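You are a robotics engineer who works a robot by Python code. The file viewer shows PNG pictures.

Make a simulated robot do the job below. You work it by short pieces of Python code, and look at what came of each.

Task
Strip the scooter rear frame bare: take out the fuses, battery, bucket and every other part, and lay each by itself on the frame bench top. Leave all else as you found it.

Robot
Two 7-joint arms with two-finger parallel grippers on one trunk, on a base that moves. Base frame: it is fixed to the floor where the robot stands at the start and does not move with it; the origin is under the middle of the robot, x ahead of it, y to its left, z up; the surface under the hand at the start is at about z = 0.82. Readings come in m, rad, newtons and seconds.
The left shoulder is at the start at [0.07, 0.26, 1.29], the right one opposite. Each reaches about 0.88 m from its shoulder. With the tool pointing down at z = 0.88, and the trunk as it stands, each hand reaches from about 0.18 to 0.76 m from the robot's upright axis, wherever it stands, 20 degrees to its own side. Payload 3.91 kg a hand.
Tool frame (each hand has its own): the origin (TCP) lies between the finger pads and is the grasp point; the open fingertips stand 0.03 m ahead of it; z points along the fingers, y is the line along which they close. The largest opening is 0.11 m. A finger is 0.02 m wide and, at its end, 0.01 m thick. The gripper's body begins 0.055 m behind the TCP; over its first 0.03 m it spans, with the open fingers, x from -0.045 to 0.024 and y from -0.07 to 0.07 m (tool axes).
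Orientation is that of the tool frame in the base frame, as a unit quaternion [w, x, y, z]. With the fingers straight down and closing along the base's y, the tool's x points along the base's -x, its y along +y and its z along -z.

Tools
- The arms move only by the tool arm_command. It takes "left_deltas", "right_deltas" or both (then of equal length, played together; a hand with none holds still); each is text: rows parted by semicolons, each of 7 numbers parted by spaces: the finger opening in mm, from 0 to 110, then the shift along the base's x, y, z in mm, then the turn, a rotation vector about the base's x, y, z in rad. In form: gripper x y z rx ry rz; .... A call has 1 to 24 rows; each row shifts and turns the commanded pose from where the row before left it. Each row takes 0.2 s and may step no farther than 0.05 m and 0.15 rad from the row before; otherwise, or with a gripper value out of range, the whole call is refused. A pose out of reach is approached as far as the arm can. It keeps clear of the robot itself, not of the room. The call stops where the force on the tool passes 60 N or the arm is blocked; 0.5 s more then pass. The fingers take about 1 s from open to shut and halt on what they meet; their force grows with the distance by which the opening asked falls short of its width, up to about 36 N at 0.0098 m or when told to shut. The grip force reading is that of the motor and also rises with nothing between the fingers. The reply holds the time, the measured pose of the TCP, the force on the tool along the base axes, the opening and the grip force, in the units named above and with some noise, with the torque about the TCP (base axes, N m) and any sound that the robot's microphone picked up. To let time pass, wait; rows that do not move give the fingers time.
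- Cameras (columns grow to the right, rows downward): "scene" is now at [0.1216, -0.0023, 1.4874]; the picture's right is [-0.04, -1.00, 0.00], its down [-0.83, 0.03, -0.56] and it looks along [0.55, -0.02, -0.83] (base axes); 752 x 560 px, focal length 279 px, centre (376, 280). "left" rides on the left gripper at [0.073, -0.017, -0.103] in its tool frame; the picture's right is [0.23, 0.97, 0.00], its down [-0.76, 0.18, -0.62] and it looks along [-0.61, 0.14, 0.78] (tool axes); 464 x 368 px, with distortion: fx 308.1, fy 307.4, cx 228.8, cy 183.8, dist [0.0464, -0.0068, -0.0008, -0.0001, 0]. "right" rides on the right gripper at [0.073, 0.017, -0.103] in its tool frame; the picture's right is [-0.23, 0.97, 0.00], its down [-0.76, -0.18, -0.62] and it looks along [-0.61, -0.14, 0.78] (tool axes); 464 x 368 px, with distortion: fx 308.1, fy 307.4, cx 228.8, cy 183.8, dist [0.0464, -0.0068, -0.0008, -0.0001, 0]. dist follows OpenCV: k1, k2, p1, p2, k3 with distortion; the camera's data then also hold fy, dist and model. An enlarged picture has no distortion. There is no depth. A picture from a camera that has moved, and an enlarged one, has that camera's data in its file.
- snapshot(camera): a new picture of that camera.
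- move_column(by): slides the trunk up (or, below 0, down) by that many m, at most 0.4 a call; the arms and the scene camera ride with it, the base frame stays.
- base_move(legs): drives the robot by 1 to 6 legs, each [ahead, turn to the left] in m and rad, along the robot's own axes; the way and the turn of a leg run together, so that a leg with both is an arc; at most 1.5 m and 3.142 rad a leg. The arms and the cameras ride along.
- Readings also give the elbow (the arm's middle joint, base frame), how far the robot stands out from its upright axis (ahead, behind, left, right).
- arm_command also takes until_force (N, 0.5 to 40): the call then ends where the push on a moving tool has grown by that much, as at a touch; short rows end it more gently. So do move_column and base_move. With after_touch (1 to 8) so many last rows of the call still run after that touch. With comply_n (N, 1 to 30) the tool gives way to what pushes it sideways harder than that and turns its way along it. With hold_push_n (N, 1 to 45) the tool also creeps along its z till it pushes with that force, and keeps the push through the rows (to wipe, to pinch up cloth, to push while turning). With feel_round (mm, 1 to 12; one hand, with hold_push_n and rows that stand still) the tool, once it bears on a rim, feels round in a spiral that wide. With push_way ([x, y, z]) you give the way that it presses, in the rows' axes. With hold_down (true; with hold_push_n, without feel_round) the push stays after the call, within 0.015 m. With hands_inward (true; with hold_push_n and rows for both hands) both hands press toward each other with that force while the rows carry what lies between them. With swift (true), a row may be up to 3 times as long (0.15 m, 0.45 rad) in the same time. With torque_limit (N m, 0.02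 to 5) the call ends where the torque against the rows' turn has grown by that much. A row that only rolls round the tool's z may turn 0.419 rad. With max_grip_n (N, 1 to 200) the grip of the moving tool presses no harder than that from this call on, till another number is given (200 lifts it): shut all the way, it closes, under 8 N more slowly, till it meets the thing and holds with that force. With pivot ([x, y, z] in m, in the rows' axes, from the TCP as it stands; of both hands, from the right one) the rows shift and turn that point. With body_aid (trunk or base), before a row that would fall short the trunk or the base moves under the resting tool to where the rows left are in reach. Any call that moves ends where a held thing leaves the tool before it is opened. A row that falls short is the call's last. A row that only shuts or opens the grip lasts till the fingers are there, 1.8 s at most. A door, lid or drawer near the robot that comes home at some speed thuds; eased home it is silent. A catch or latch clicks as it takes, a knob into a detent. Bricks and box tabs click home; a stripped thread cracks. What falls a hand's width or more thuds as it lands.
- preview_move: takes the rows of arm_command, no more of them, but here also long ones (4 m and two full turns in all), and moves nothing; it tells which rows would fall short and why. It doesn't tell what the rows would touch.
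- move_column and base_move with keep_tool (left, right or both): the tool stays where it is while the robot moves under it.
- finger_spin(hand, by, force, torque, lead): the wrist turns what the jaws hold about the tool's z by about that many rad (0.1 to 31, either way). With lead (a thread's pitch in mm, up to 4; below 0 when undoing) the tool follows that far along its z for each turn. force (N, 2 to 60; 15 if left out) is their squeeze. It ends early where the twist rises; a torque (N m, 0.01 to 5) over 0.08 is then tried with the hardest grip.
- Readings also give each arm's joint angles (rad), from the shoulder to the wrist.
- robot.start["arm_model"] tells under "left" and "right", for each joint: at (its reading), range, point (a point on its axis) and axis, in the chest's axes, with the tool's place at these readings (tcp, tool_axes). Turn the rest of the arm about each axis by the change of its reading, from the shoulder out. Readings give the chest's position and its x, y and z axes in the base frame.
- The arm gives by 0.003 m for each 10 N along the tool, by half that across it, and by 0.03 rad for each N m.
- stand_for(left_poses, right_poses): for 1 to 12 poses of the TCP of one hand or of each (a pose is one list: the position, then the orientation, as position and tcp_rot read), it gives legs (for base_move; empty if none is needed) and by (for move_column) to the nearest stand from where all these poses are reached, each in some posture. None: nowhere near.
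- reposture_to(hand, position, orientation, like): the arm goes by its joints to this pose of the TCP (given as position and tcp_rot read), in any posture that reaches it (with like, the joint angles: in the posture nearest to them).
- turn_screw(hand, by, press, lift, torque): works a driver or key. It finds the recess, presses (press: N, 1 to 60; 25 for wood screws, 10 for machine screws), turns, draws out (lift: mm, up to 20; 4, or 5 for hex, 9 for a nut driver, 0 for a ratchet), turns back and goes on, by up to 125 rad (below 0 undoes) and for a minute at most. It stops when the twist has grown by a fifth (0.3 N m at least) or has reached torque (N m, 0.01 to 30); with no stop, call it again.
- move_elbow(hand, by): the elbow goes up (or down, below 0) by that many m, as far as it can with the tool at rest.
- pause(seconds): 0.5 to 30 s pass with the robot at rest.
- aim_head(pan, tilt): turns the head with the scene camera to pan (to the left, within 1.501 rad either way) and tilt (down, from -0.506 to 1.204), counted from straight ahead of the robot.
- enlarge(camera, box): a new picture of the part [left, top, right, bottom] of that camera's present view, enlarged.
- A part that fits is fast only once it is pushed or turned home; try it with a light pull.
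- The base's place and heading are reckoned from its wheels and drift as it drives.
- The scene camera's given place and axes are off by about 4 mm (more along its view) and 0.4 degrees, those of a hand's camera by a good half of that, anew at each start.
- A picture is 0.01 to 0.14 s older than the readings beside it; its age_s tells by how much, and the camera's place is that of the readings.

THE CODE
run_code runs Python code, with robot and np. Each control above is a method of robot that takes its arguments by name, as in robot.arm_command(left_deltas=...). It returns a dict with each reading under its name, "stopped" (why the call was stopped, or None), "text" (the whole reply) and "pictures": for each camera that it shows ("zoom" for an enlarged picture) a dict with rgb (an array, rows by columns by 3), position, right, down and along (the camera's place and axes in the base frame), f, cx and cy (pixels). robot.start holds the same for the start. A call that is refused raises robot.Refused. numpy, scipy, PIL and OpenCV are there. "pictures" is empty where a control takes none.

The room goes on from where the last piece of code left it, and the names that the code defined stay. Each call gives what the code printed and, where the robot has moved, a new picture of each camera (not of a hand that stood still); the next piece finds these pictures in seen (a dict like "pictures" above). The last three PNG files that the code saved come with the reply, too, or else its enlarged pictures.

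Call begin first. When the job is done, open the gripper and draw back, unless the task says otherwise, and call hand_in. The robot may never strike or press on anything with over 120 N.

Request:
begin()

```text
The code runs in /workdir/runs/start0.
time_s: 0.0
left_position: [0.4987, 0.3891, 1.1218]
left_tcp_rot: [0.0, 0.0, 1.0, 0.0]
left_wrist_force: [0.4, -0.1, -0.9]
left_ft_torque: [0.0, 0.01, 0.04]
left_width: 0.11
left_grasp_force: 0.1
left_joint angles: [-0.735, 2.492, 0.45, 1.888, -0.883, 0.449, 2.597]
left_elbow: [0.2983, 0.4739, 1.5009]
right_position: [0.5249, -0.0424, 1.119]
right_tcp_rot: [0.0, 0.001, 1.0, 0.0]
right_wrist_force: [0.1, 0.1, 0.4]
right_ft_torque: [0.01, 0.01, -0.02]
right_width: 0.11
right_grasp_force: 0.0
right_joint angles: [2.279, -0.108, -2.457, 1.672, -0.55, 0.618, -2.932]
right_elbow: [0.37, -0.2, 1.5186]
trunk travel left (down, up): [-0.8, 0.14]
robot x, y, heading: [0.0037, 0.0019, -0.001]
stands out: [0.574, 0.284, 0.561, 0.323]
chest position: [0.001, 0.0006, 1.2902]
chest axes: [[1.0, 0.0, -0.0002], [0.0, 1.0, -0.0002], [0.0002, 0.0002, 1.0]]
head pan, tilt: [-0.035, 0.983]
at 0 s; pictures: scene, right, left
```

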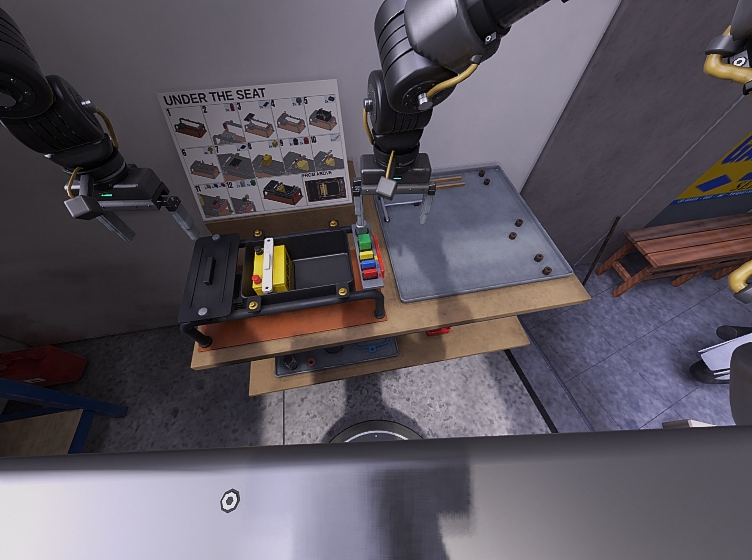

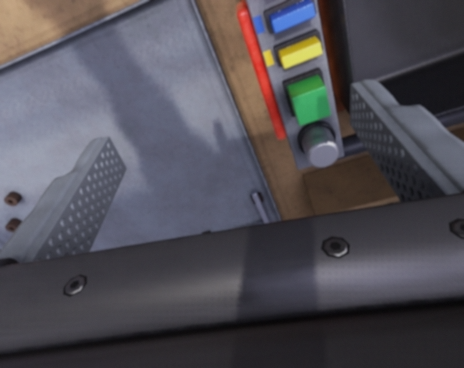

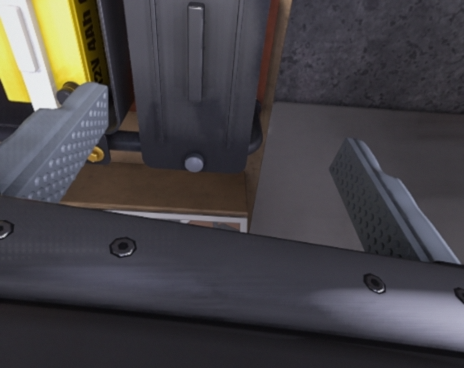

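```python
from PIL import Image
def sv(p,n): Image.fromarray(np.asarray(p['rgb']).astype(np.uint8)).save(n)
r=robot.enlarge(camera='scene',box=[150,70,360,225]); sv(r['pictures']['zoom'],'a.png')
r=robot.enlarge(camera='scene',box=[170,205,400,375]); sv(r['pictures']['zoom'],'b.png')
r=robot.enlarge(camera='scene',box=[360,140,610,330]); sv(r['pictures']['zoom'],'c.png')
print(r['text'])
print({k:v for k,v in r['pictures']['zoom'].items() if k!='rgb'}, r['pictures']['zoom']['rgb'].shape)
print(robot.start.keys())
print(robot.start['arm_model'])
```

```text
2.95 times; it has an f, cx and cy of its own
{'position': array([ 0.1216, -0.0023,  1.4874]), 'right': array([-3.530e-02, -9.994e-01,  2.000e-04]), 'down': array([-0.8312,  0.0292, -0.5551]), 'along': array([ 0.5548, -0.0197, -0.8318]), 'f': 823.4, 'cx': 54.7, 'cy': 412.6, 'age_s': 0.034} (560, 752, 3)
dict_keys(['stopped', 'text', 'time_s', 'left_position', 'left_tcp_rot', 'left_wrist_force', 'left_ft_torque', 'left_width', 'left_grasp_force', 'left_joint angles', 'left_elbow', 'right_position', 'right_tcp_rot', 'right_wrist_force', 'right_ft_torque', 'right_width', 'right_grasp_force', 'right_joint angles', 'right_elbow', 'trunk travel left (down, up)', 'robot x, y, heading', 'stands out', 'chest position', 'chest axes', 'head pan, tilt', 'pictures', 'arm_model'])
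{'left': {'at': [-0.73478, 2.49233, 0.45047, 1.88792, -0.88244, 0.4489, 2.5967], 'range': [[-1.15192, 2.96706], [-0.40143, 2.56563], [-2.56563, 2.56563], [0.03491, 2.51327], [-1.46608, 1.46608], [-2.00713, 2.00713], [-3.00197, 3.00197]], 'point': [[0.0698, 0.1876, 0.0001], [0.0698, 0.2599, 0.0001], [0.1304, 0.3286, 0.0672], [0.298, 0.4779, 0.2112], [0.4695, 0.3722, 0.0919], [0.4983, 0.3896, 0.022], [0.4983, 0.3896, -0.033]], 'axis': [[0.0, -1.0, -0.0002], [0.7421, 0.0001, -0.6703], [-0.5339, -0.6045, -0.5912], [-0.0418, 0.7172, -0.6956], [-0.7707, -0.4663, -0.4344], [-0.5176, 0.8556, 0.0], [-0.0004, -0.0002, 1.0]], 'slides': [False, False, False, False, False, False, False], 'tcp': [0.4984, 0.3897, -0.168], 'tool_axes': [[-1.0, 0.0007, -0.0004], [0.0007, 1.0, 0.0002], [0.0004, 0.0002, -1.0]]}, 'right': {'at': [2.2787, -0.10821, -2.4576, 1.67133, -0.55013, 0.6182, -2.93146], 'range': [[-1.15192, 2.96706], [-0.40143, 2.56563], [-2.56563, 2.56563], [0.03491, 2.51327], [-1.46608, 1.46608], [-2.00713, 2.00713], [-3.00197, 3.00197]], 'point': [[0.0698, -0.188, 0.0001], [0.0698, -0.2604, 0.0], [0.1555, -0.2481, 0.0734], [0.3696, -0.2001, 0.2251], [0.4811, -0.0522, 0.0818], [0.5251, -0.0429, 0.0186], [0.5251, -0.0429, -0.0364]], 'axis': [[0.0, -1.0, -0.0002], [0.6503, 0.0001, -0.7597], [0.7552, 0.1079, 0.6465], [-0.4745, 0.7705, 0.4257], [0.7968, 0.1703, 0.5798], [-0.2089, 0.9779, -0.0002], [0.0002, -0.0002, -1.0]], 'slides': [False, False, False, False, False, False, False], 'tcp': [0.5251, -0.0429, -0.1714], 'tool_axes': [[-1.0, -0.0003, -0.0002], [-0.0003, 1.0, -0.0002], [0.0002, -0.0002, -1.0]]}}
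at 0 s; pictures: a.png, b.png, c.png
```

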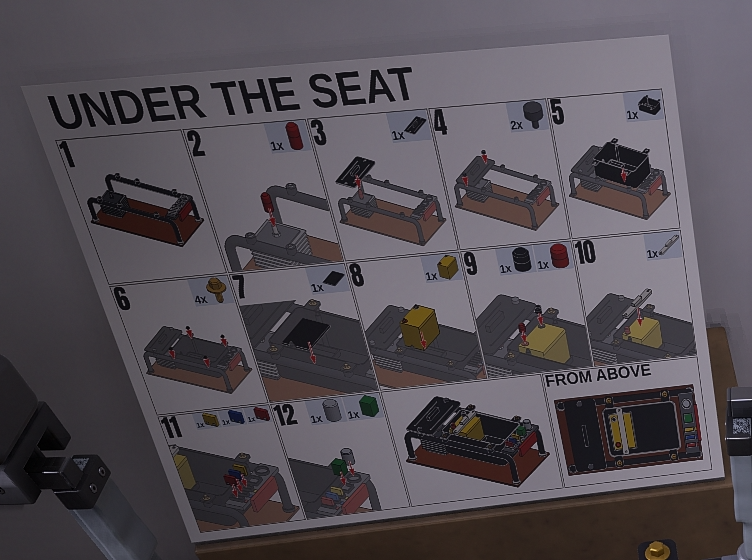

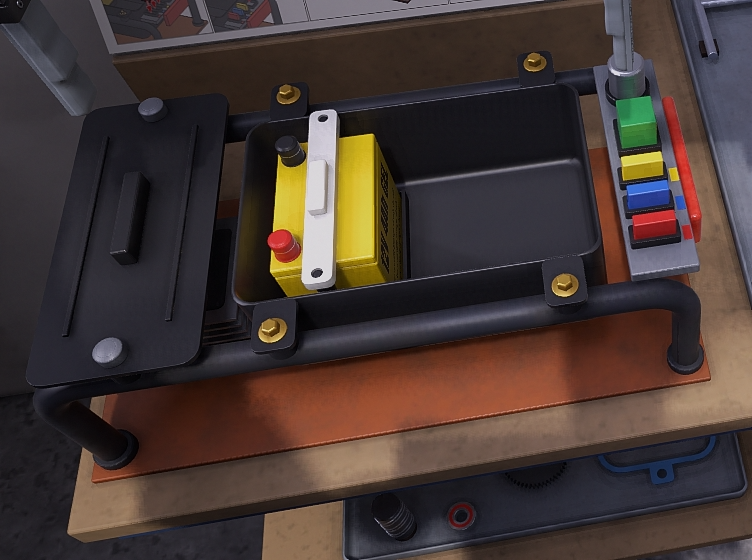

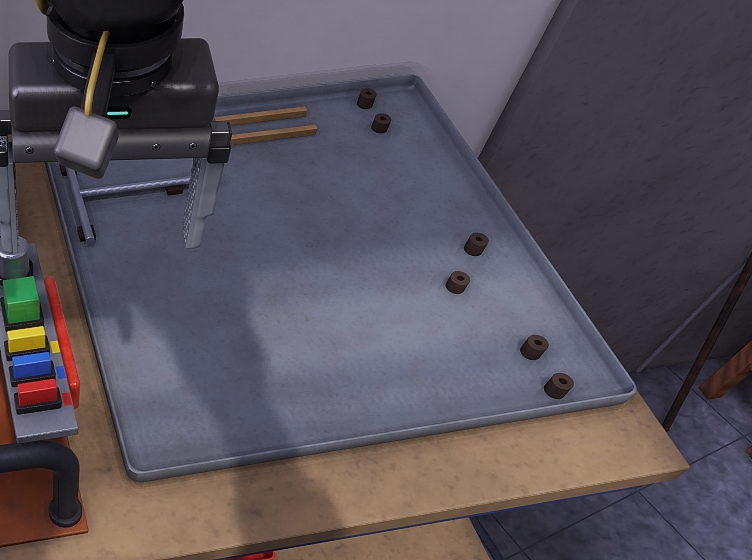

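```python
r=robot.enlarge(camera='scene',box=[160,90,265,170]); sv(r['pictures']['zoom'],'a.png')
r=robot.enlarge(camera='scene',box=[245,90,350,170]); sv(r['pictures']['zoom'],'b.png')
r=robot.enlarge(camera='scene',box=[180,140,285,220]); sv(r['pictures']['zoom'],'c.png')
```

```text
at 0 s; pictures: a.png, b.png, c.png
```

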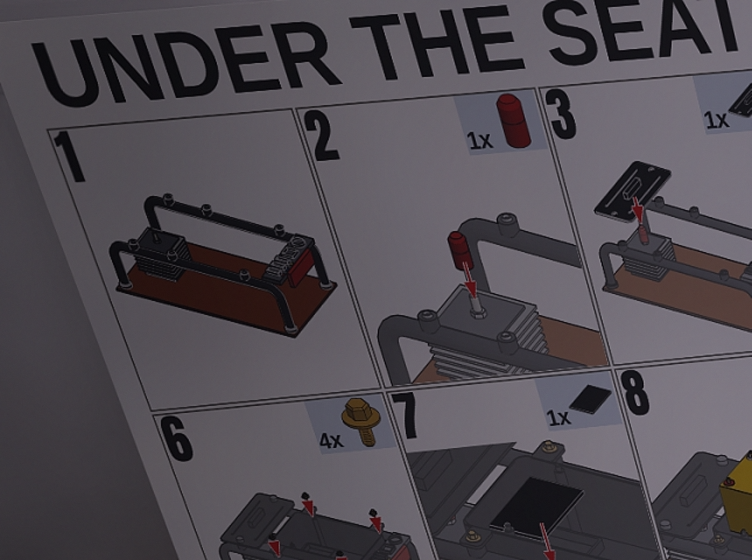

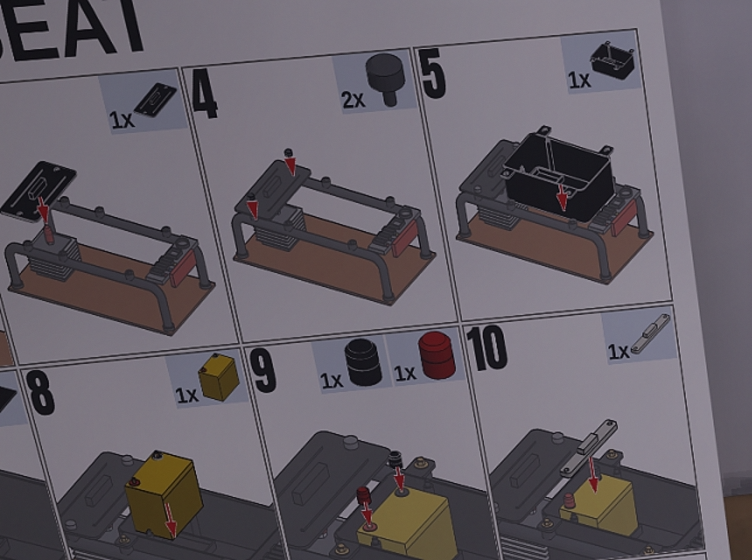

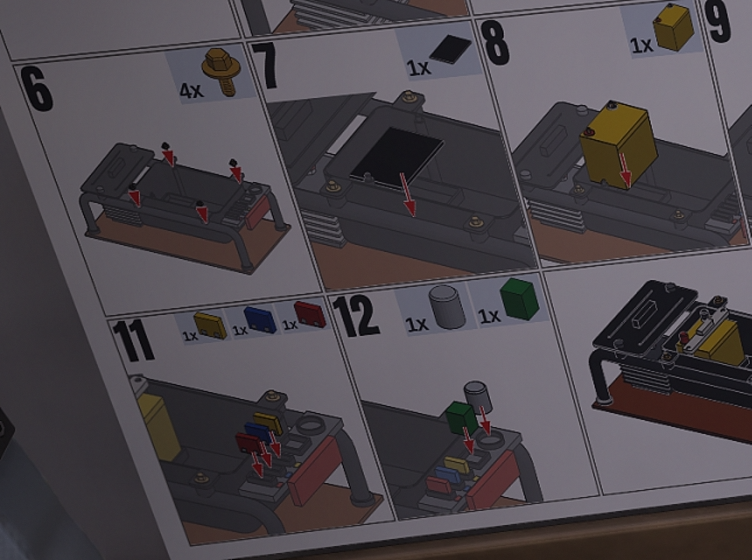

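```python
r=robot.enlarge(camera='scene',box=[250,135,355,215]); sv(r['pictures']['zoom'],'a.png')
r=robot.enlarge(camera='scene',box=[240,290,540,420]); sv(r['pictures']['zoom'],'b.png')
r=robot.enlarge(camera='scene',box=[330,200,420,300]); sv(r['pictures']['zoom'],'c.png')
```

```text
at 0 s; pictures: a.png, b.png, c.png
```

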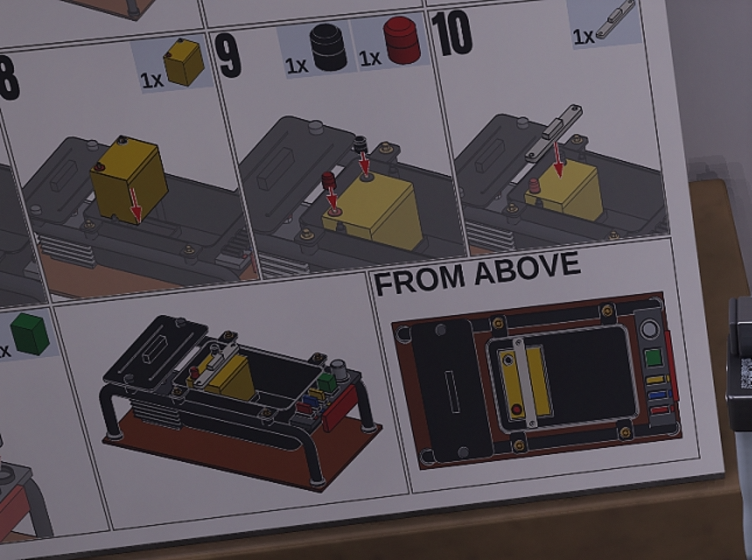

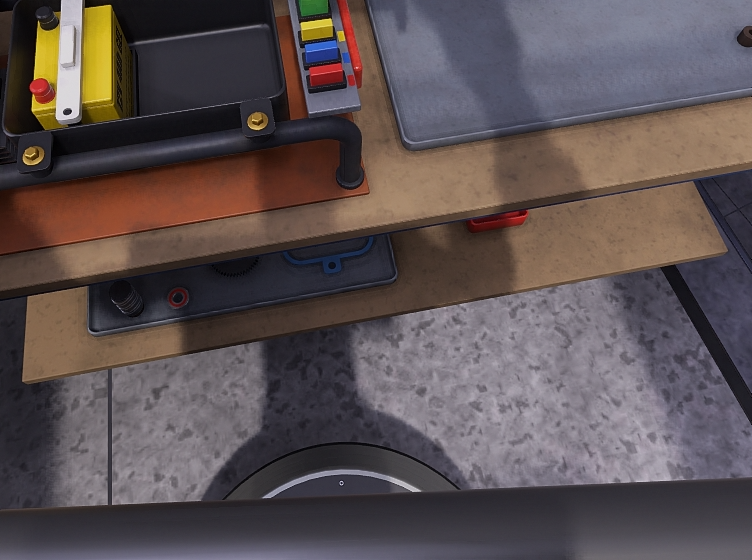

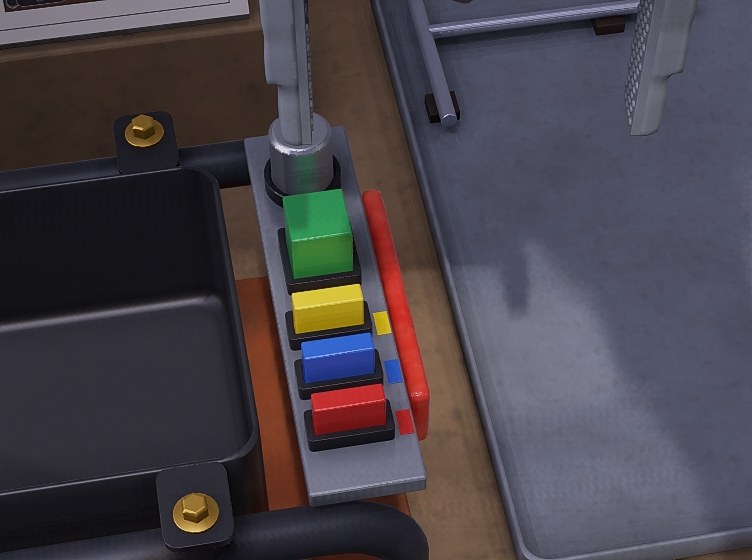

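```python
import cv2
from scipy.spatial.transform import Rotation as Rot
def ray(p,u,v):
    if p.get('dist') is not None and np.any(np.array(p['dist'])!=0):
        K=np.array([[p['f'],0,p['cx']],[0,p.get('fy',p['f']),p['cy']],[0,0,1.]])
        x,y=cv2.undistortPoints(np.array([[[u,v]]],float),K,np.array(p['dist'],float))[0,0]
    else:
        x=(u-p['cx'])/p['f']; y=(v-p['cy'])/p.get('fy',p['f'])
    d=np.array(p['along'])+x*np.array(p['right'])+y*np.array(p['down'])
    return np.array(p['position']),d/np.linalg.norm(d)
def onz(p,u,v,z):
    o,d=ray(p,u,v); return o+d*(z-o[2])/d[2]
def proj(p,X):
    d=np.array(X,float)-np.array(p['position'])
    z=d@np.array(p['along']); x=d@np.array(p['right'])/z; y=d@np.array(p['down'])/z
    if p.get('dist') is not None:
        k1,k2,p1,p2,k3=p['dist']; r2=x*x+y*y; s=1+k1*r2+k2*r2*r2+k3*r2**3
        x,y=x*s+2*p1*x*y+p2*(r2+2*x*x), y*s+p1*(r2+2*y*y)+2*p2*x*y
    return np.array([p['cx']+p['f']*x,p['cy']+p.get('fy',p['f'])*y])
def tri(*obs):
    A=np.zeros((3,3));b=np.zeros(3);rs=[]
    for p,u,v in obs:
        o,d=ray(p,u,v);M=np.eye(3)-np.outer(d,d);A+=M;b+=M@o;rs.append((o,M))
    X=np.linalg.solve(A,b)
    return X,[round(1000*np.linalg.norm(M@(X-o)),1) for o,M in rs]
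np.set_printoptions(precision=4,suppress=True,linewidth=160)
S0=robot.start['pictures']['scene']
print({k:v for k,v in robot.start['pictures']['left'].items() if k!='rgb'})
for n,(u,v) in dict(fl=(191,366),fr=(591,296),bl=(205,222),tr_fl=(402,302),tr_fr=(574,275),tr_br=(498,164),pl_fl=(199,352),pl_fr=(386,320)).items():
    print(n,onz(S0,u,v,0.82))
```

```text
{'position': array([0.4263, 0.3735, 1.2245]), 'right': array([-0.2268,  0.9739, -0.0012]), 'down': array([0.7626, 0.1784, 0.6218]), 'along': array([ 0.6058,  0.1401, -0.7832]), 'f': 308.1, 'cx': 228.8, 'cy': 183.8, 'fy': 307.4, 'dist': array([ 0.0464, -0.0068, -0.0008, -0.0001,  0.    ]), 'model': 'radial', 'age_s': 0.032}
fl [0.3361 0.431  0.82  ]
fr [ 0.4926 -0.6107  0.82  ]
bl [0.819  0.5433 0.82  ]
tr_fl [ 0.4921 -0.0865  0.82  ]
tr_fr [ 0.564 -0.594  0.82 ]
tr_br [ 1.1034 -0.522   0.82  ]
pl_fl [0.3701 0.4228 0.82  ]
pl_fr [ 0.4399 -0.0399  0.82  ]
at 0 s; pictures: none, as the robot has not moved
```

```python
cur=robot.start
def upd(r):
    global cur
    if 'left_position' in r and 'right_position' in r: cur=r
    else:
        c=dict(cur); c.update(r); cur=c
    return r
def q2R(q): return Rot.from_quat([q[1],q[2],q[3],q[0]])
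def R2q(R):
    x,y,z,w=R.as_quat(); return [w,x,y,z]
def P(h): return np.array(cur[h+'_position'],float)
def Q(h): return q2R(cur[h+'_tcp_rot'])
G={'left':110,'right':110}
RD=q2R([0,0,1,0])
def down(yaw): return Rot.from_euler('z',yaw,degrees=True)*RD
def st(h,r=None):
    r=r or cur
    R=Q(h); m=R.as_matrix()
    yaw=np.degrees(np.arctan2(-m[1,0],-m[0,0]))
    print(h,'p',P(h),'yaw %.1f'%yaw,'z',m[:,2].round(3),'F',r[h+'_wrist_force'],'T',r[h+'_ft_torque'],'w',r[h+'_width'],'gf',r[h+'_grasp_force'],'stop',r.get('stopped'),'t',r['time_s'])
def rows2s(rows): return '; '.join(' '.join('%.4f'%x for x in r) for r in rows)
def cmd(h,rows,**kw):
    r=upd(robot.arm_command(**{h+'_deltas':rows2s(rows)},**kw)); G[h]=rows[-1][0]
    return r
def mkrows(h,pos=None,R=None,g=None,step=0.04,rstep=0.13,p0=None,R0=None):
    p0=P(h) if p0 is None else p0; R0=Q(h) if R0 is None else R0
    d=(np.array(pos,float)-p0) if pos is not None else np.zeros(3)
    rv=(R*R0.inv()).as_rotvec() if R is not None else np.zeros(3)
    n=int(max(1,np.ceil(np.linalg.norm(d)/step),np.ceil(np.linalg.norm(rv)/rstep)))
    g=G[h] if g is None else g
    return [[g,*(d*1000/n),*(rv/n)] for i in range(n)]
def go(h,pos=None,R=None,g=None,step=0.04,rstep=0.13,quiet=False,**kw):
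    rows=mkrows(h,pos,R,g,step,rstep)
    for i in range(0,len(rows),24):
        r=cmd(h,rows[i:i+24],**kw)
        if r['stopped']: break
    if not quiet or r['stopped']: st(h)
    if pos is not None and not r['stopped'] and np.linalg.norm(P(h)-np.array(pos))>0.004: print('  OFF by',P(h)-np.array(pos), r['text'][:300])
    return r
def rel(h,d,**kw): return go(h,P(h)+np.array(d,float),**kw)
def prev(h,pos=None,R=None):
    rows=mkrows(h,pos,R,step=0.1,rstep=0.3)
    return robot.preview_move(**{h+'_deltas':rows2s(rows)})['text']
def snap(c): return robot.snapshot(camera=c)['pictures'][c]
def zoom(c,box,n=None):
    p=robot.enlarge(camera=c,box=[int(b) for b in box])['pictures']['zoom']
    if n: sv(p,n)
    return p
print(prev('right',[0.45,-0.45,1.2]))
r=go('right',[0.45,-0.45,1.2])
print(r['text'])
```

```text
right hand would fall short: row 2, 3, 4, 5 (row 2: joint 3, 7 at its end (1 is at the shoulder); short by 0.076 m and 0.0 rad; another posture of the arm reaches the last pose; with body_aid the robot looks for a place from which the rows are in reach)
right p [ 0.5072 -0.1336  1.1372] yaw -0.3 z [ 0.002  0.002 -1.   ] F [0.0, -0.6, 0.1] T [-0.02, 0.03, -0.02] w 0.11 gf 0.1 stop None t 1.3
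  OFF by [ 0.0572  0.3164 -0.0628] time_s: 1.3
left_position: [0.4987, 0.39, 1.1212]
left_tcp_rot: [0.0, 0.0, 1.0, 0.0]
left_wrist_force: [-0.3, 0.1, -0.3]
left_ft_torque: [0.02, 0.0, 0.0]
left_width: 0.11
left_grasp_force: 0.1
left_joint angles: [-0.737, 2.492, 0.45, 1.887, -0.881, 0.449, 2.595]
left_elbow: [0.2983, 0.4739, 1.5009]

time_s: 1.3
left_position: [0.4987, 0.39, 1.1212]
left_tcp_rot: [0.0, 0.0, 1.0, 0.0]
left_wrist_force: [-0.3, 0.1, -0.3]
left_ft_torque: [0.02, 0.0, 0.0]
left_width: 0.11
left_grasp_force: 0.1
left_joint angles: [-0.737, 2.492, 0.45, 1.887, -0.881, 0.449, 2.595]
left_elbow: [0.2983, 0.4739, 1.5009]
right_position: [0.5072, -0.1336, 1.1372]
right_tcp_rot: [0.001, 0.003, 1.0, 0.001]
right_wrist_force: [0.0, -0.6, 0.1]
right_ft_torque: [-0.02, 0.03, -0.02]
right_width: 0.11
right_grasp_force: 0.1
right_joint angles: [2.386, 0.072, -2.553, 1.883, -0.52, 0.55, -3.012]
right_elbow: [0.3467, -0.2684, 1.5487]
right hand out of reach, approached as far as the arm can: row 3 (row 3: joint 3, 7 at its end (1 is at the shoulder); short by 0.021 m and 0.0 rad)
right joints allow a turn about the tool's z of: [6.109, 0.0]
trunk travel left (down, up): [-0.8, 0.14]
robot x, y, heading: [0.0037, 0.0019, -0.001]
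stands out: [0.553, 0.284, 0.561, 0.341]
chest position: [0.0002, 0.0007, 1.2904]
chest axes: [[1.0, 0.0001, -0.0006], [-0.0001, 1.0, -0.0001], [0.0006, 0.0001, 1.0]]
head pan, tilt: [-0.035, 0.983]
at 1 s; pictures: scene, right
```

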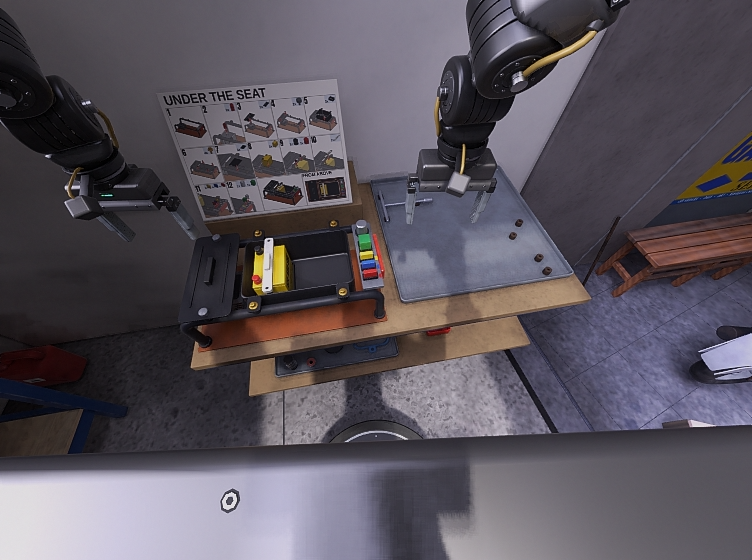

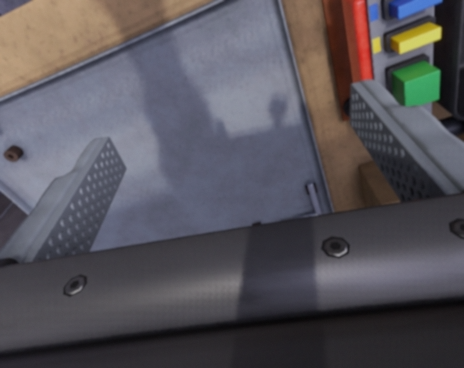

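```python
AM=robot.start['arm_model']
def fk(h,q,allp=False):
    m=AM[h]; R=np.eye(3); t=np.zeros(3); pts=[]; axs=[]
    for i in range(7):
        a=np.array(m['axis'][i]); a=a/np.linalg.norm(a); p=np.array(m['point'][i])
        pts.append(R@p+t); axs.append(R@a)
        Ri=Rot.from_rotvec(a*(q[i]-m['at'][i])).as_matrix()
        t=R@(p-Ri@p)+t; R=R@Ri
    T=R@np.array(m['tcp'])+t; Rt=R@np.array(m['tool_axes']).T
    return (T,Rt,np.array(pts),np.array(axs)) if allp else (T,Rt)
def chest():
    return np.array(cur['chest position']),np.array(cur['chest axes']).T
def ik(h,pos,R,q0,cp=None,cR=None,center=0.0,it=100):
    c0,c1=chest(); cp=c0 if cp is None else cp; cR=c1 if cR is None else cR
    pt=cR.T@(np.array(pos)-cp); Rt=cR.T@R.as_matrix()
    rg=np.array(AM[h]['range']); q=np.array(q0,float)
    for k in range(it):
        T,Rm,pts,axs=fk(h,q,True)
        e=np.r_[pt-T,0.3*Rot.from_matrix(Rt@Rm.T).as_rotvec()]
        J=np.vstack([np.cross(axs,T-pts).T,0.3*axs.T])
        Ji=J.T@np.linalg.inv(J@J.T+1e-4*np.eye(6))
        dq=Ji@e
        if center and k<it-15:
            u=(q-rg.mean(1))/((rg[:,1]-rg[:,0])/2)
            dq+=(np.eye(7)-Ji@J)@(-center*u**5)
        n=np.abs(dq).max()
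        if n>0.3: dq*=0.3/n
        q=np.clip(q+dq,rg[:,0],rg[:,1])
        if np.linalg.norm(e)<1e-5 and (not center or k>it-15): break
    T,Rm,pts,axs=fk(h,q,True)
    err=np.linalg.norm(pt-T)+0.3*np.linalg.norm(Rot.from_matrix(Rt@Rm.T).as_rotvec())
    marg=np.minimum(q-rg[:,0],rg[:,1]-q)
    return q,err,marg,cR@pts[3]+cp
print(fk('right',cur['right_joint angles'])[0]+chest()[0],P('right'))
rng=np.random.default_rng(0)
def sols(h,pos,R,n=30,**kw):
    rg=np.array(AM[h]['range']); out=[]
    for i in range(n):
        q,e,m,el=ik(h,pos,R,rng.uniform(rg[:,0],rg[:,1]),center=0.3,**kw)
        if e<1e-3 and not any(np.abs(q-o[0]).max()<0.3 for o in out): out.append((q,m.min(),el))
    return sorted(out,key=lambda o:-o[1])
for h,pos in [('right',[0.5,-0.3,1.1]),('right',[0.55,0.0,0.98]),('right',[0.6,-0.3,0.87]),('left',[0.5,0.3,1.0]),('left',[0.55,0.0,1.0])]:
    print(h,pos)
    for q,m,el in sols(h,pos,down(8)): print('  ',q.round(2),round(m,2),el.round(2))
```

```text
[ 0.5064 -0.1338  1.1374] [ 0.5072 -0.1336  1.1372]
right [0.5, -0.3, 1.1]
   [ 2.04  0.69 -2.05  1.92 -1.29  0.28  2.61] 0.17 [ 0.35 -0.48  1.42]
   [-0.94  2.54  0.79  1.94 -1.04  0.34  2.66] 0.03 [ 0.34 -0.46  1.46]
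right [0.55, 0.0, 0.98]
   [ 1.62 -0.07 -1.85  1.24 -1.32  0.13  2.74] 0.14 [ 0.45 -0.21  1.3 ]
right [0.6, -0.3, 0.87]
   [ 1.38  0.49 -1.78  1.13 -1.23 -0.03  2.08] 0.24 [ 0.41 -0.41  1.22]
   [ 0.57  0.03  0.11  1.34 -0.11 -1.91 -0.15] 0.1 [ 0.3  -0.27  0.99]
   [ 0.57  0.08 -0.07  1.33  0.32 -1.91 -0.43] 0.1 [ 0.3  -0.29  0.99]
   [ 1.36 -0.35  1.75  1.11  1.26 -0.07 -2.49] 0.06 [ 0.43 -0.16  1.21]
left [0.5, 0.3, 1.0]
   [ 1.74  0.71 -1.95  1.87 -1.28  0.05  2.85] 0.15 [0.37 0.49 1.33]
left [0.55, 0.0, 1.0]
   [ 1.89 -0.17 -2.31  1.39 -0.83  0.44 -2.97] 0.03 [0.43 0.18 1.39]
at 1 s; pictures: none, as the robot has not moved
```

```python
zoom('scene',[360,160,480,250],'a.png')
zoom('scene',[180,215,305,335],'b.png')
for h,pos in [('right',[0.55,0.0,0.98]),('right',[0.6,-0.3,0.87]),('right',[0.8,-0.3,0.87]),('left',[0.5,0.3,1.0]),('left',[0.55,0.0,1.0])]:
  for yaw in [-82,98,188]:
    print(h,pos,yaw)
    for q,m,el in sols(h,pos,down(yaw),n=12,cp=np.array([0,0,1.40]))[:2]: print('  ',q.round(2),round(m,2),el.round(2))
```

```text
right [0.55, 0.0, 0.98] -82
   [ 1.43 -0.12 -1.98  1.05 -1.16  0.07 -2.06] 0.28 [ 0.44 -0.19  1.34]
   [ 0.59 -0.24 -0.61  1.23  0.51 -1.89  1.57] 0.12 [ 0.29 -0.15  1.11]
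right [0.55, 0.0, 0.98] 98
   [ 1.4  -0.11 -1.91  1.03 -1.21  0.02  1.04] 0.25 [ 0.44 -0.19  1.33]
   [ 0.57 -0.25 -0.54  1.25  0.33 -1.88 -1.44] 0.13 [ 0.29 -0.15  1.11]
right [0.55, 0.0, 0.98] 188
   [ 1.41 -0.12 -1.91  1.03 -1.21  0.02 -0.53] 0.25 [ 0.44 -0.19  1.33]
   [ 0.7  -0.26 -0.81  1.06  1.15 -1.94  2.66] 0.07 [ 0.32 -0.14  1.14]
right [0.6, -0.3, 0.87] -82
   [ 0.56  0.07  0.1   0.99 -0.4  -1.55  1.71] 0.46 [ 0.3  -0.29  1.1 ]
   [ 1.27  0.32 -2.13  0.85 -0.88  0.18 -2.61] 0.39 [ 0.42 -0.36  1.28]
right [0.6, -0.3, 0.87] 98
   [ 0.55  0.06  0.09  1.02 -0.2  -1.56 -1.61] 0.44 [ 0.29 -0.28  1.09]
   [ 1.12  0.35 -1.61  0.7  -1.12 -0.13  0.19] 0.34 [ 0.4  -0.36  1.24]
right [0.6, -0.3, 0.87] 188
   [ 1.13  0.35 -1.62  0.7  -1.12 -0.12 -1.37] 0.35 [ 0.4  -0.36  1.24]
   [ 0.7  -0.1   0.17  0.77  1.03 -1.36  1.92] 0.3 [ 0.34 -0.23  1.13]
right [0.8, -0.3, 0.87] -82
right [0.8, -0.3, 0.87] 98
right [0.8, -0.3, 0.87] 188
left [0.5, 0.3, 1.0] -82
   [ 1.47  0.69 -1.91  1.71 -1.18 -0.13  1.15] 0.28 [0.38 0.48 1.36]
left [0.5, 0.3, 1.0] 98
   [ 1.48  0.68 -1.93  1.71 -1.16 -0.12 -1.99] 0.3 [0.38 0.48 1.36]
left [0.5, 0.3, 1.0] 188
   [ 1.47  0.69 -1.91  1.71 -1.18 -0.13 -0.42] 0.28 [0.38 0.48 1.36]
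left [0.55, 0.0, 1.0] -82
   [ 1.46 -0.1  -1.93  1.09 -1.21  0.05  1.37] 0.25 [0.44 0.19 1.35]
   [ 0.6  -0.24 -0.6   1.28  0.45 -1.94 -1.23] 0.06 [0.3  0.15 1.11]
left [0.55, 0.0, 1.0] 98
   [ 1.47 -0.11 -1.96  1.1  -1.19  0.08 -1.76] 0.28 [0.44 0.19 1.35]
   [ 0.62 -0.23 -0.66  1.26  0.61 -1.95  1.8 ] 0.06 [0.3  0.16 1.12]
left [0.55, 0.0, 1.0] 188
   [ 1.46 -0.11 -1.93  1.09 -1.21  0.06 -0.2 ] 0.26 [0.44 0.19 1.35]
   [ 0.56 -0.33 -0.24  1.29 -0.41 -1.94 -2.23] 0.07 [0.28 0.13 1.11]
at 1 s; pictures: a.png, b.png
```

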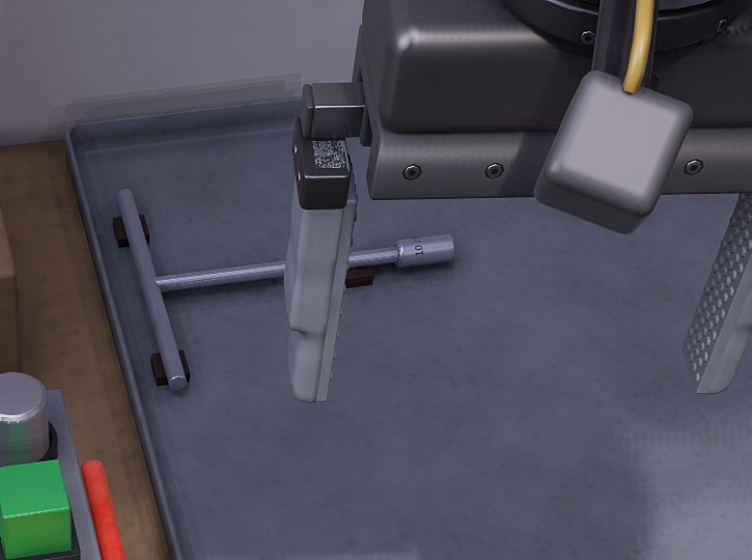

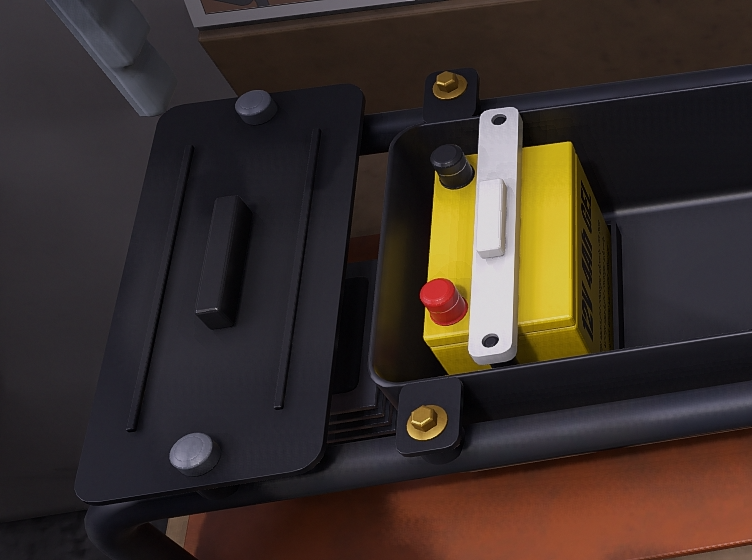

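```python
r=upd(robot.move_column(by=0.05))
r=go('right',R=down(-82))
print(prev('right',[0.50,0.02,1.10],down(-172)))
r=go('right',[0.50,0.02,1.10],down(-172))
print(r['text'])
```

```text
right p [ 0.5067 -0.1338  1.1874] yaw -81.9 z [ 0.  0. -1.] F [-0.5, -0.2, -0.5] T [-0.01, 0.01, -0.04] w 0.11 gf 0.0 stop None t 5.1
every row is in reach
right p [0.4993 0.0197 1.101 ] yaw -172.0 z [-0.002 -0.    -1.   ] F [-0.3, 0.1, 0.1] T [0.0, 0.0, 0.0] w 0.11 gf 0.1 stop None t 8.2
time_s: 8.2
left_position: [0.4987, 0.3905, 1.1715]
left_tcp_rot: [0.0, 0.0, 1.0, 0.0]
left_wrist_force: [-0.7, 0.3, 0.1]
left_ft_torque: [-0.02, -0.02, 0.03]
left_width: 0.11
left_grasp_force: 0.0
left_joint angles: [-0.737, 2.492, 0.45, 1.888, -0.883, 0.449, 2.597]
left_elbow: [0.2978, 0.4787, 1.5501]
right_position: [0.4993, 0.0197, 1.101]
right_tcp_rot: [0.0, 0.998, 0.07, -0.001]
right_wrist_force: [-0.3, 0.1, 0.1]
right_ft_torque: [0.0, 0.0, 0.0]
right_width: 0.11
right_grasp_force: 0.1
right_joint angles: [1.848, -0.08, -1.916, 1.524, -1.215, 0.298, -0.101]
right_elbow: [0.4326, -0.2039, 1.4332]
right joints allow a turn about the tool's z of: [3.142, -3.142]
trunk travel left (down, up): [-0.85, 0.09]
robot x, y, heading: [0.0037, 0.0019, -0.001]
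stands out: [0.602, 0.284, 0.561, 0.323]
chest position: [0.0005, 0.0005, 1.3409]
chest axes: [[1.0, 0.0, -0.0002], [0.0, 1.0, -0.0004], [0.0002, 0.0004, 1.0]]
head pan, tilt: [-0.035, 0.983]
at 8 s; pictures: scene, right, left
```

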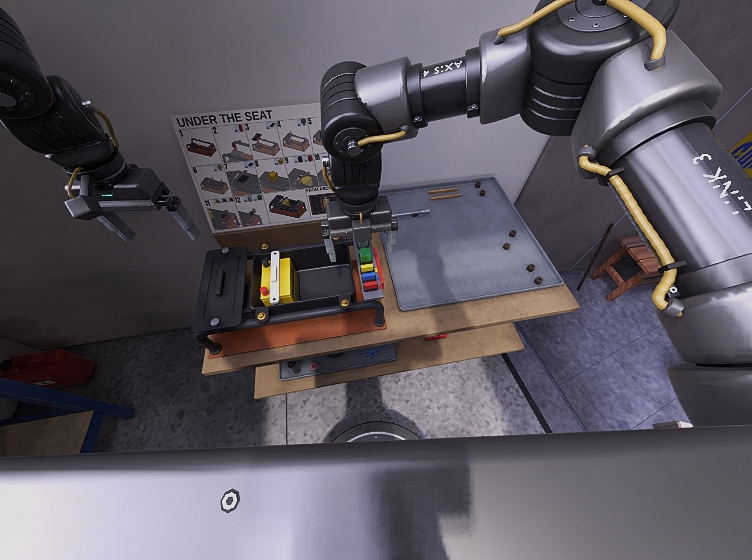

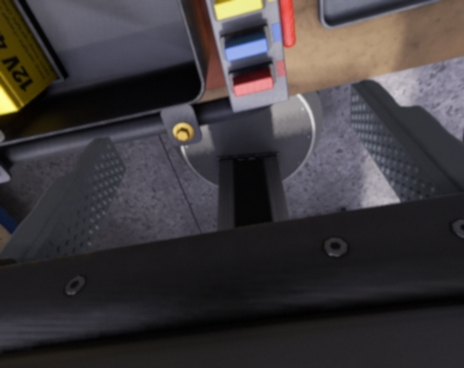

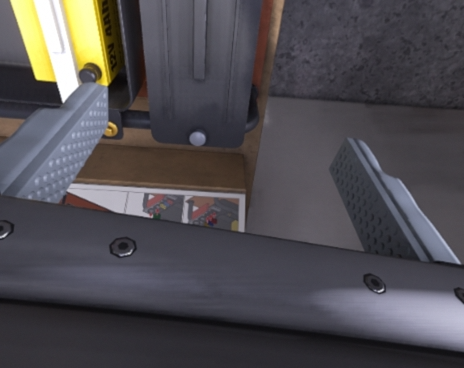

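```python
sc=seen['scene']; rc=seen['right']; lc=seen['left']
print('boltFR',tri((sc,345,302.5),(rc,182,131),(S0,343,292)))
print('red fuse',tri((sc,369.5,284),(rc,254,76),(S0,369.5,271)))
print('pin back',tri((sc,223.5,252),(lc,197,138),(S0,216.5,238)))
print('black cap',tri((sc,264.5,262),(lc,90,74),(S0,258,250)))
print({k:v for k,v in rc.items() if k!='rgb'})
z=zoom('right',[140,90,230,170],'a.png')
print({k:v for k,v in z.items() if k!='rgb'},z['rgb'].shape)
```

```text
boltFR (array([0.4449, 0.0612, 0.9607]), [np.float64(1.8), np.float64(3.9), np.float64(2.4)])
red fuse (array([0.4907, 0.0003, 0.9697]), [np.float64(1.1), np.float64(0.5), np.float64(1.4)])
pin back (array([0.606 , 0.3789, 0.9686]), [np.float64(3.4), np.float64(1.4), np.float64(2.4)])
black cap (array([0.5619, 0.2655, 0.9715]), [np.float64(1.9), np.float64(2.0), np.float64(1.0)])
{'position': array([0.5747, 0.0126, 1.2021]), 'right': array([-0.089 , -0.996 ,  0.0014]), 'down': array([-0.7767,  0.0703,  0.626 ]), 'along': array([-0.6236,  0.0547, -0.7798]), 'f': 308.1, 'cx': 228.8, 'cy': 183.8, 'fy': 307.4, 'dist': array([ 0.0464, -0.0068, -0.0008, -0.0001,  0.    ]), 'model': 'radial', 'age_s': 0.023}
{'position': array([0.5747, 0.0126, 1.2021]), 'right': array([-0.089 , -0.996 ,  0.0014]), 'down': array([-0.7767,  0.0703,  0.626 ]), 'along': array([-0.6236,  0.0547, -0.7798]), 'f': 1443.5, 'cx': 436.2, 'cy': 438.3, 'age_s': 0.023} (374, 464, 3)
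at 8 s; pictures: a.png
```

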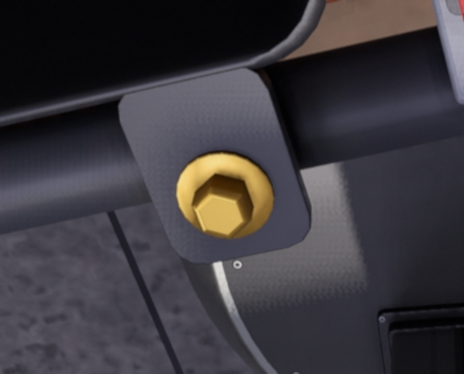

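```python
B=np.array([0.445,0.061,0.96])
def zat(c,X,half=39,n=None,p=None):
    p=p or snap(c); u,v=proj(p,X); H,W=p['rgb'].shape[:2]
    hv=half*H/W
    u=np.clip(u,half,W-half); v=np.clip(v,hv,H-hv)
    z=zoom(c,[u-half,v-hv,u+half,v+hv],n)
    if c!='scene': z['tp']=P(c).copy(); z['tR']=Q(c)
    return z
def sheet(ims,n,cols=3,scale=1.0):
    ims=[np.asarray(i['rgb'] if isinstance(i,dict) else i).astype(np.uint8) for i in ims]
    H=max(i.shape[0] for i in ims);W=max(i.shape[1] for i in ims)
    rows=(len(ims)+cols-1)//cols; o=np.zeros((rows*H,cols*W,3),np.uint8)
    for k,i in enumerate(ims): o[k//cols*H:k//cols*H+i.shape[0],k%cols*W:k%cols*W+i.shape[1]]=i
    if scale!=1: o=cv2.resize(o,None,fx=scale,fy=scale,interpolation=cv2.INTER_AREA if scale<1 else cv2.INTER_CUBIC)
    Image.fromarray(o).save(n)
def pose_for(X,R,t): return np.array(X)-R.apply(t)
def reach(h,pos,R): return 'every row is in reach' in prev(h,pos,R)
cal=[]
plan=[(-172,0,[0.0,0,0.10]),(-172,0,[-0.08,-0.02,0.16]),(-110,0,[0.02,0.0,0.10]),(-50,0,[-0.03,0,0.10]),(-90,15,[-0.02,0,0.13]),(-172,-18,[0.0,0,0.11]),(-230,0,[-0.03,0,0.10]),(-280,0,[0.01,0,0.10]),(-230,15,[0.01,0,0.16])]
for yaw,tilt,t in plan:
    R=down(yaw)*Rot.from_euler('y',tilt,degrees=True); pos=pose_for(B,R,t)
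    if not reach('right',pos,R): print('skip',yaw,tilt,prev('right',pos,R)); continue
    go('right',pos,R,quiet=True); upd(robot.pause(seconds=0.5))
    cal.append(zat('right',B,half=45))
sheet(cal,'a.png',3,0.8); st('right')
```

```text
OFF by [ 0.0042 -0.0009 -0.0042] time_s: 13.5
left_position: [0.4997, 0.3906, 1.172]
left_tcp_rot: [0.0, 0.0, 1.0, 0.0]
left_wrist_force: [-0.9, 1.5, -0.5]
left_ft_torque: [0.0, 0.01, -0.02]
left_width: 0.11
left_grasp_force: 0.1
left_joint angles: [-0.733, 2.492, 0.452, 1.887, -0.883, 0.45, 2.595]
left_elbow: [0.2979, 0.4793, 1.55
skip -230 15 right hand would fall short: row 4 (row 4: joint 2, 5 at its end (1 is at the shoulder); short by 0.005 m and 0.052 rad; no clear posture reaches the last pose from here; it does with the tool turned by [0.157, -0.192, 0.07] rad about the base axes; with body_aid the robot looks for a place from which the rows are in reach)
right p [0.4451 0.0698 1.0598] yaw 80.2 z [-0.006 -0.002 -1.   ] F [-0.4, 0.5, 0.8] T [0.02, 0.0, 0.01] w 0.11 gf 0.0 stop None t 27.5
at 28 s; pictures: scene, right, a.png
```

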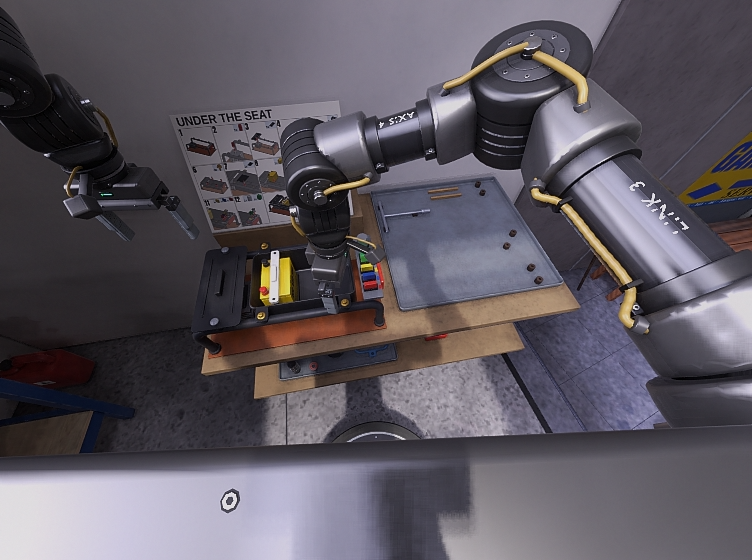

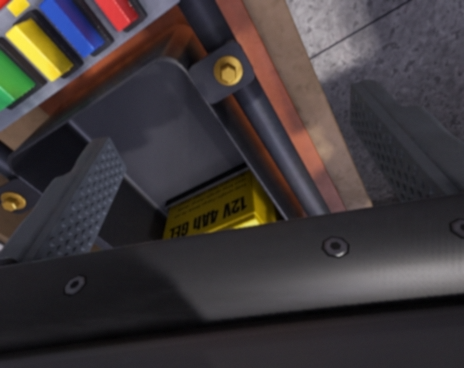

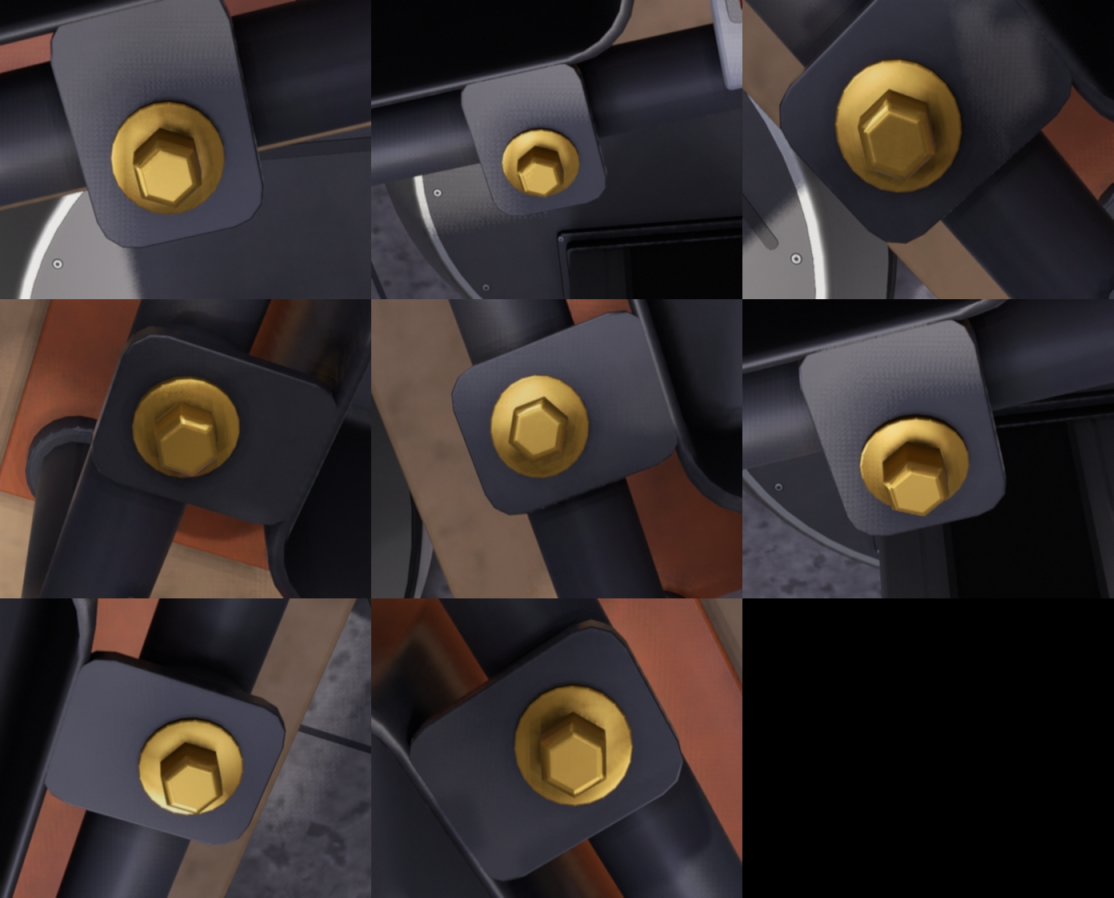

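```python
from scipy.optimize import least_squares
def goldfit(z):
    im=np.asarray(z['rgb']).astype(np.uint8); hsv=cv2.cvtColor(im,cv2.COLOR_RGB2HSV)
    m=((hsv[...,0]>=14)&(hsv[...,0]<=32)&(hsv[...,1]>120)&(hsv[...,2]>50)).astype(np.uint8)
    m=cv2.morphologyEx(m,cv2.MORPH_OPEN,np.ones((3,3)))
    m=cv2.morphologyEx(m,cv2.MORPH_CLOSE,np.ones((9,9)))
    cs,_=cv2.findContours(m,cv2.RETR_EXTERNAL,cv2.CHAIN_APPROX_NONE)
    c=max(cs,key=cv2.contourArea); h=cv2.convexHull(c)
    mm=np.zeros_like(m); cv2.fillPoly(mm,[h],1); cs,_=cv2.findContours(mm,cv2.RETR_EXTERNAL,cv2.CHAIN_APPROX_NONE)
    return cv2.fitEllipse(cs[0]),cs[0][:,0,:]
def corr(z,x):
    # x: camera offset in tool frame (3) and rotation in tool frame (3)
    tR=z['tR']; dR=tR*Rot.from_rotvec(x[3:6])*tR.inv(); o=dict(z)
    o['position']=np.array(z['position'])+tR.apply(x[:3])
    for k in('right','down','along'): o[k]=dR.apply(np.array(z[k]))
    return o
els=[goldfit(z) for z in cal]
for e,c in els: print(np.round(e[0],1),np.round(e[1],1))
def res(x):
    out=[]
    for z,(e,c) in zip(cal,els):
        zc=corr(z,x); pts=np.array([onz(zc,u,v,x[8]) for u,v in c[::len(c)//12][:12]])
        out+=list((np.linalg.norm(pts[:,:2]-x[6:8],axis=1)-x[9])*1000/0.5)
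    out+=list(x[:3]/0.002)+list(x[3:6]/0.004)
    return np.array(out)
s=least_squares(res,np.r_[np.zeros(6),B,0.01],x_scale=0.001)
print(s.x*1000, np.sqrt(np.mean(s.fun[:-6]**2))*0.5)
print(np.sqrt(np.diag(np.linalg.inv(s.jac.T@s.jac)))*1000)
print([np.round(np.sqrt(np.mean(s.fun[i*12:i*12+12]**2))*0.5,2) for i in range(len(cal))])
```

```text
[209.5 196.8] [139.  140.4]
[211.8 202.8] [83.3 94.7]
[194.2 156.8] [156.1 167.4]
[231.9 159.4] [124.6 134.6]
[210.1 159. ] [122.3 126.5]
[214.9 206.5] [119.  133.7]
[239.1 208.5] [114.1 129.6]
[252.4 183.3] [147.1 149.2]
[ -4.3099  -1.7121   1.1167  -6.819    1.618   -0.3031 442.7356  63.7513 965.7914   8.9322] 0.33107465173769457
[0.4173 0.5421 0.9805 2.9281 2.3733 2.4195 0.0872 0.0875 0.5161 0.0608]
[np.float64(0.2), np.float64(0.29), np.float64(0.2), np.float64(0.51), np.float64(0.27), np.float64(0.34), np.float64(0.38), np.float64(0.35)]
at 28 s; pictures: none, as the robot has not moved
```

```python
CAL={'right':s.x[:6].copy(),'left':np.zeros(6)}
BFR=s.x[6:9].copy()
def cpic(c,z):
    if c=='scene': return z
    z=dict(z); z['tp']=P(c).copy(); z['tR']=Q(c); return corr(z,CAL[c])
def look(c,X,half=45):
    p=cpic(c,snap(c)); u,v=proj(p,X); H,W=p['rgb'].shape[:2]; hv=half*H/W
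    u=np.clip(u,half,W-half); v=np.clip(v,hv,H-hv)
    return cpic(c,zoom(c,[u-half,v-hv,u+half,v+hv]))
def projN(p,X):
    d=X-np.array(p['position']); z=d@np.array(p['along']); x=d@np.array(p['right'])/z; y=d@np.array(p['down'])/z
    if p.get('dist') is not None:
        k1,k2,p1,p2,k3=p['dist']; r2=x*x+y*y; s_=1+k1*r2+k2*r2*r2+k3*r2**3
        x,y=x*s_+2*p1*x*y+p2*(r2+2*x*x), y*s_+p1*(r2+2*y*y)+2*p2*x*y
    return p['cx']+p['f']*x,p['cy']+p.get('fy',p['f'])*y
def ortho(p,c,size,N=500,grid=0.01,gain=1.0,marks=()):
    # top view at height c[2]: up=+x, left=+y
    t=(np.arange(N)-N/2)/N*size; X=np.stack([c[0]-t[:,None]+0*t[None,:],c[1]-t[None,:]+0*t[:,None],np.full((N,N),c[2])],-1)
    u,v=projN(p,X); im=cv2.remap(np.asarray(p['rgb']).astype(np.uint8),u.astype(np.float32),v.astype(np.float32),cv2.INTER_CUBIC)
    if gain!=1: im=(255*(im/255.)**(1/gain)).astype(np.uint8)
    ov=im.copy()
    gx=np.arange(np.ceil((c[0]-size/2)/grid),np.floor((c[0]+size/2)/grid)+1)*grid; gy=np.arange(np.ceil((c[1]-size/2)/grid),np.floor((c[1]+size/2)/grid)+1)*grid
    for g in gx: r_=int(round((c[0]-g)/size*N+N/2)); cv2.line(ov,(0,r_),(N,r_),(0,255,255),1)
    for g in gy: r_=int(round((c[1]-g)/size*N+N/2)); cv2.line(ov,(r_,0),(r_,N),(0,255,255),1)
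    im=cv2.addWeighted(im,0.75,ov,0.25,0)
    for g in gx: r_=int(round((c[0]-g)/size*N+N/2)); cv2.putText(im,'%d'%round(g*1000),(2,r_+4),0,0.38,(255,255,255),1,cv2.LINE_AA)
    for g in gy: r_=int(round((c[1]-g)/size*N+N/2)); cv2.putText(im,'%d'%round(g*1000),(r_-12,12),0,0.38,(255,255,255),1,cv2.LINE_AA)
    for m in marks: cv2.drawMarker(im,(int(round((c[1]-m[1])/size*N+N/2)),int(round((c[0]-m[0])/size*N+N/2))),(255,0,255),cv2.MARKER_CROSS,14,1)
    return im
def view(h,X,yaw,t=(-0.01,0,0.10),tilt=0,half=110):
    R=down(yaw)*Rot.from_euler('y',tilt,degrees=True); pos=pose_for(X,R,t)
    # go by way of the present height or higher
    y0=getyaw(h); 
    if not reach(h,pos,R): print('skip',yaw,prev(h,pos,R)); return None
    go(h,pos,R,quiet=True); upd(robot.pause(seconds=0.5))
    return look(h,X,half)
def getyaw(h):
    m=Q(h).as_matrix(); return np.degrees(np.arctan2(-m[1,0],-m[0,0]))
FP=np.array([0.54,0.003,0.98])
v1=view('right',FP,98,t=(-0.02,0,0.11),half=125)
v2=view('right',FP,188,t=(-0.03,0,0.11),half=125)
v3=view('right',FP,278,t=(-0.02,0,0.11),half=125)
sheet([v1,v2,v3],'a.png',2,1.3)
sheet([ortho(v,FP,0.16,N=600) for v in (v1,v3)],'b.png',2)
```

```text
OFF by [-0.0043 -0.0003 -0.0011] time_s: 32.6
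left_position: [0.4999, 0.3906, 1.1719]
left_tcp_rot: [0.0, 0.0, 1.0, 0.0]
left_wrist_force: [-0.9, 0.7, 0.9]
left_ft_torque: [-0.02, -0.01, -0.01]
left_width: 0.11
left_grasp_force: 0.1
left_joint angles: [-0.735, 2.492, 0.45, 1.887, -0.883, 0.449, 2.597]
left_elbow: [0.2968, 0.4795, 1
at 37 s; pictures: scene, right, a.png, b.png
```

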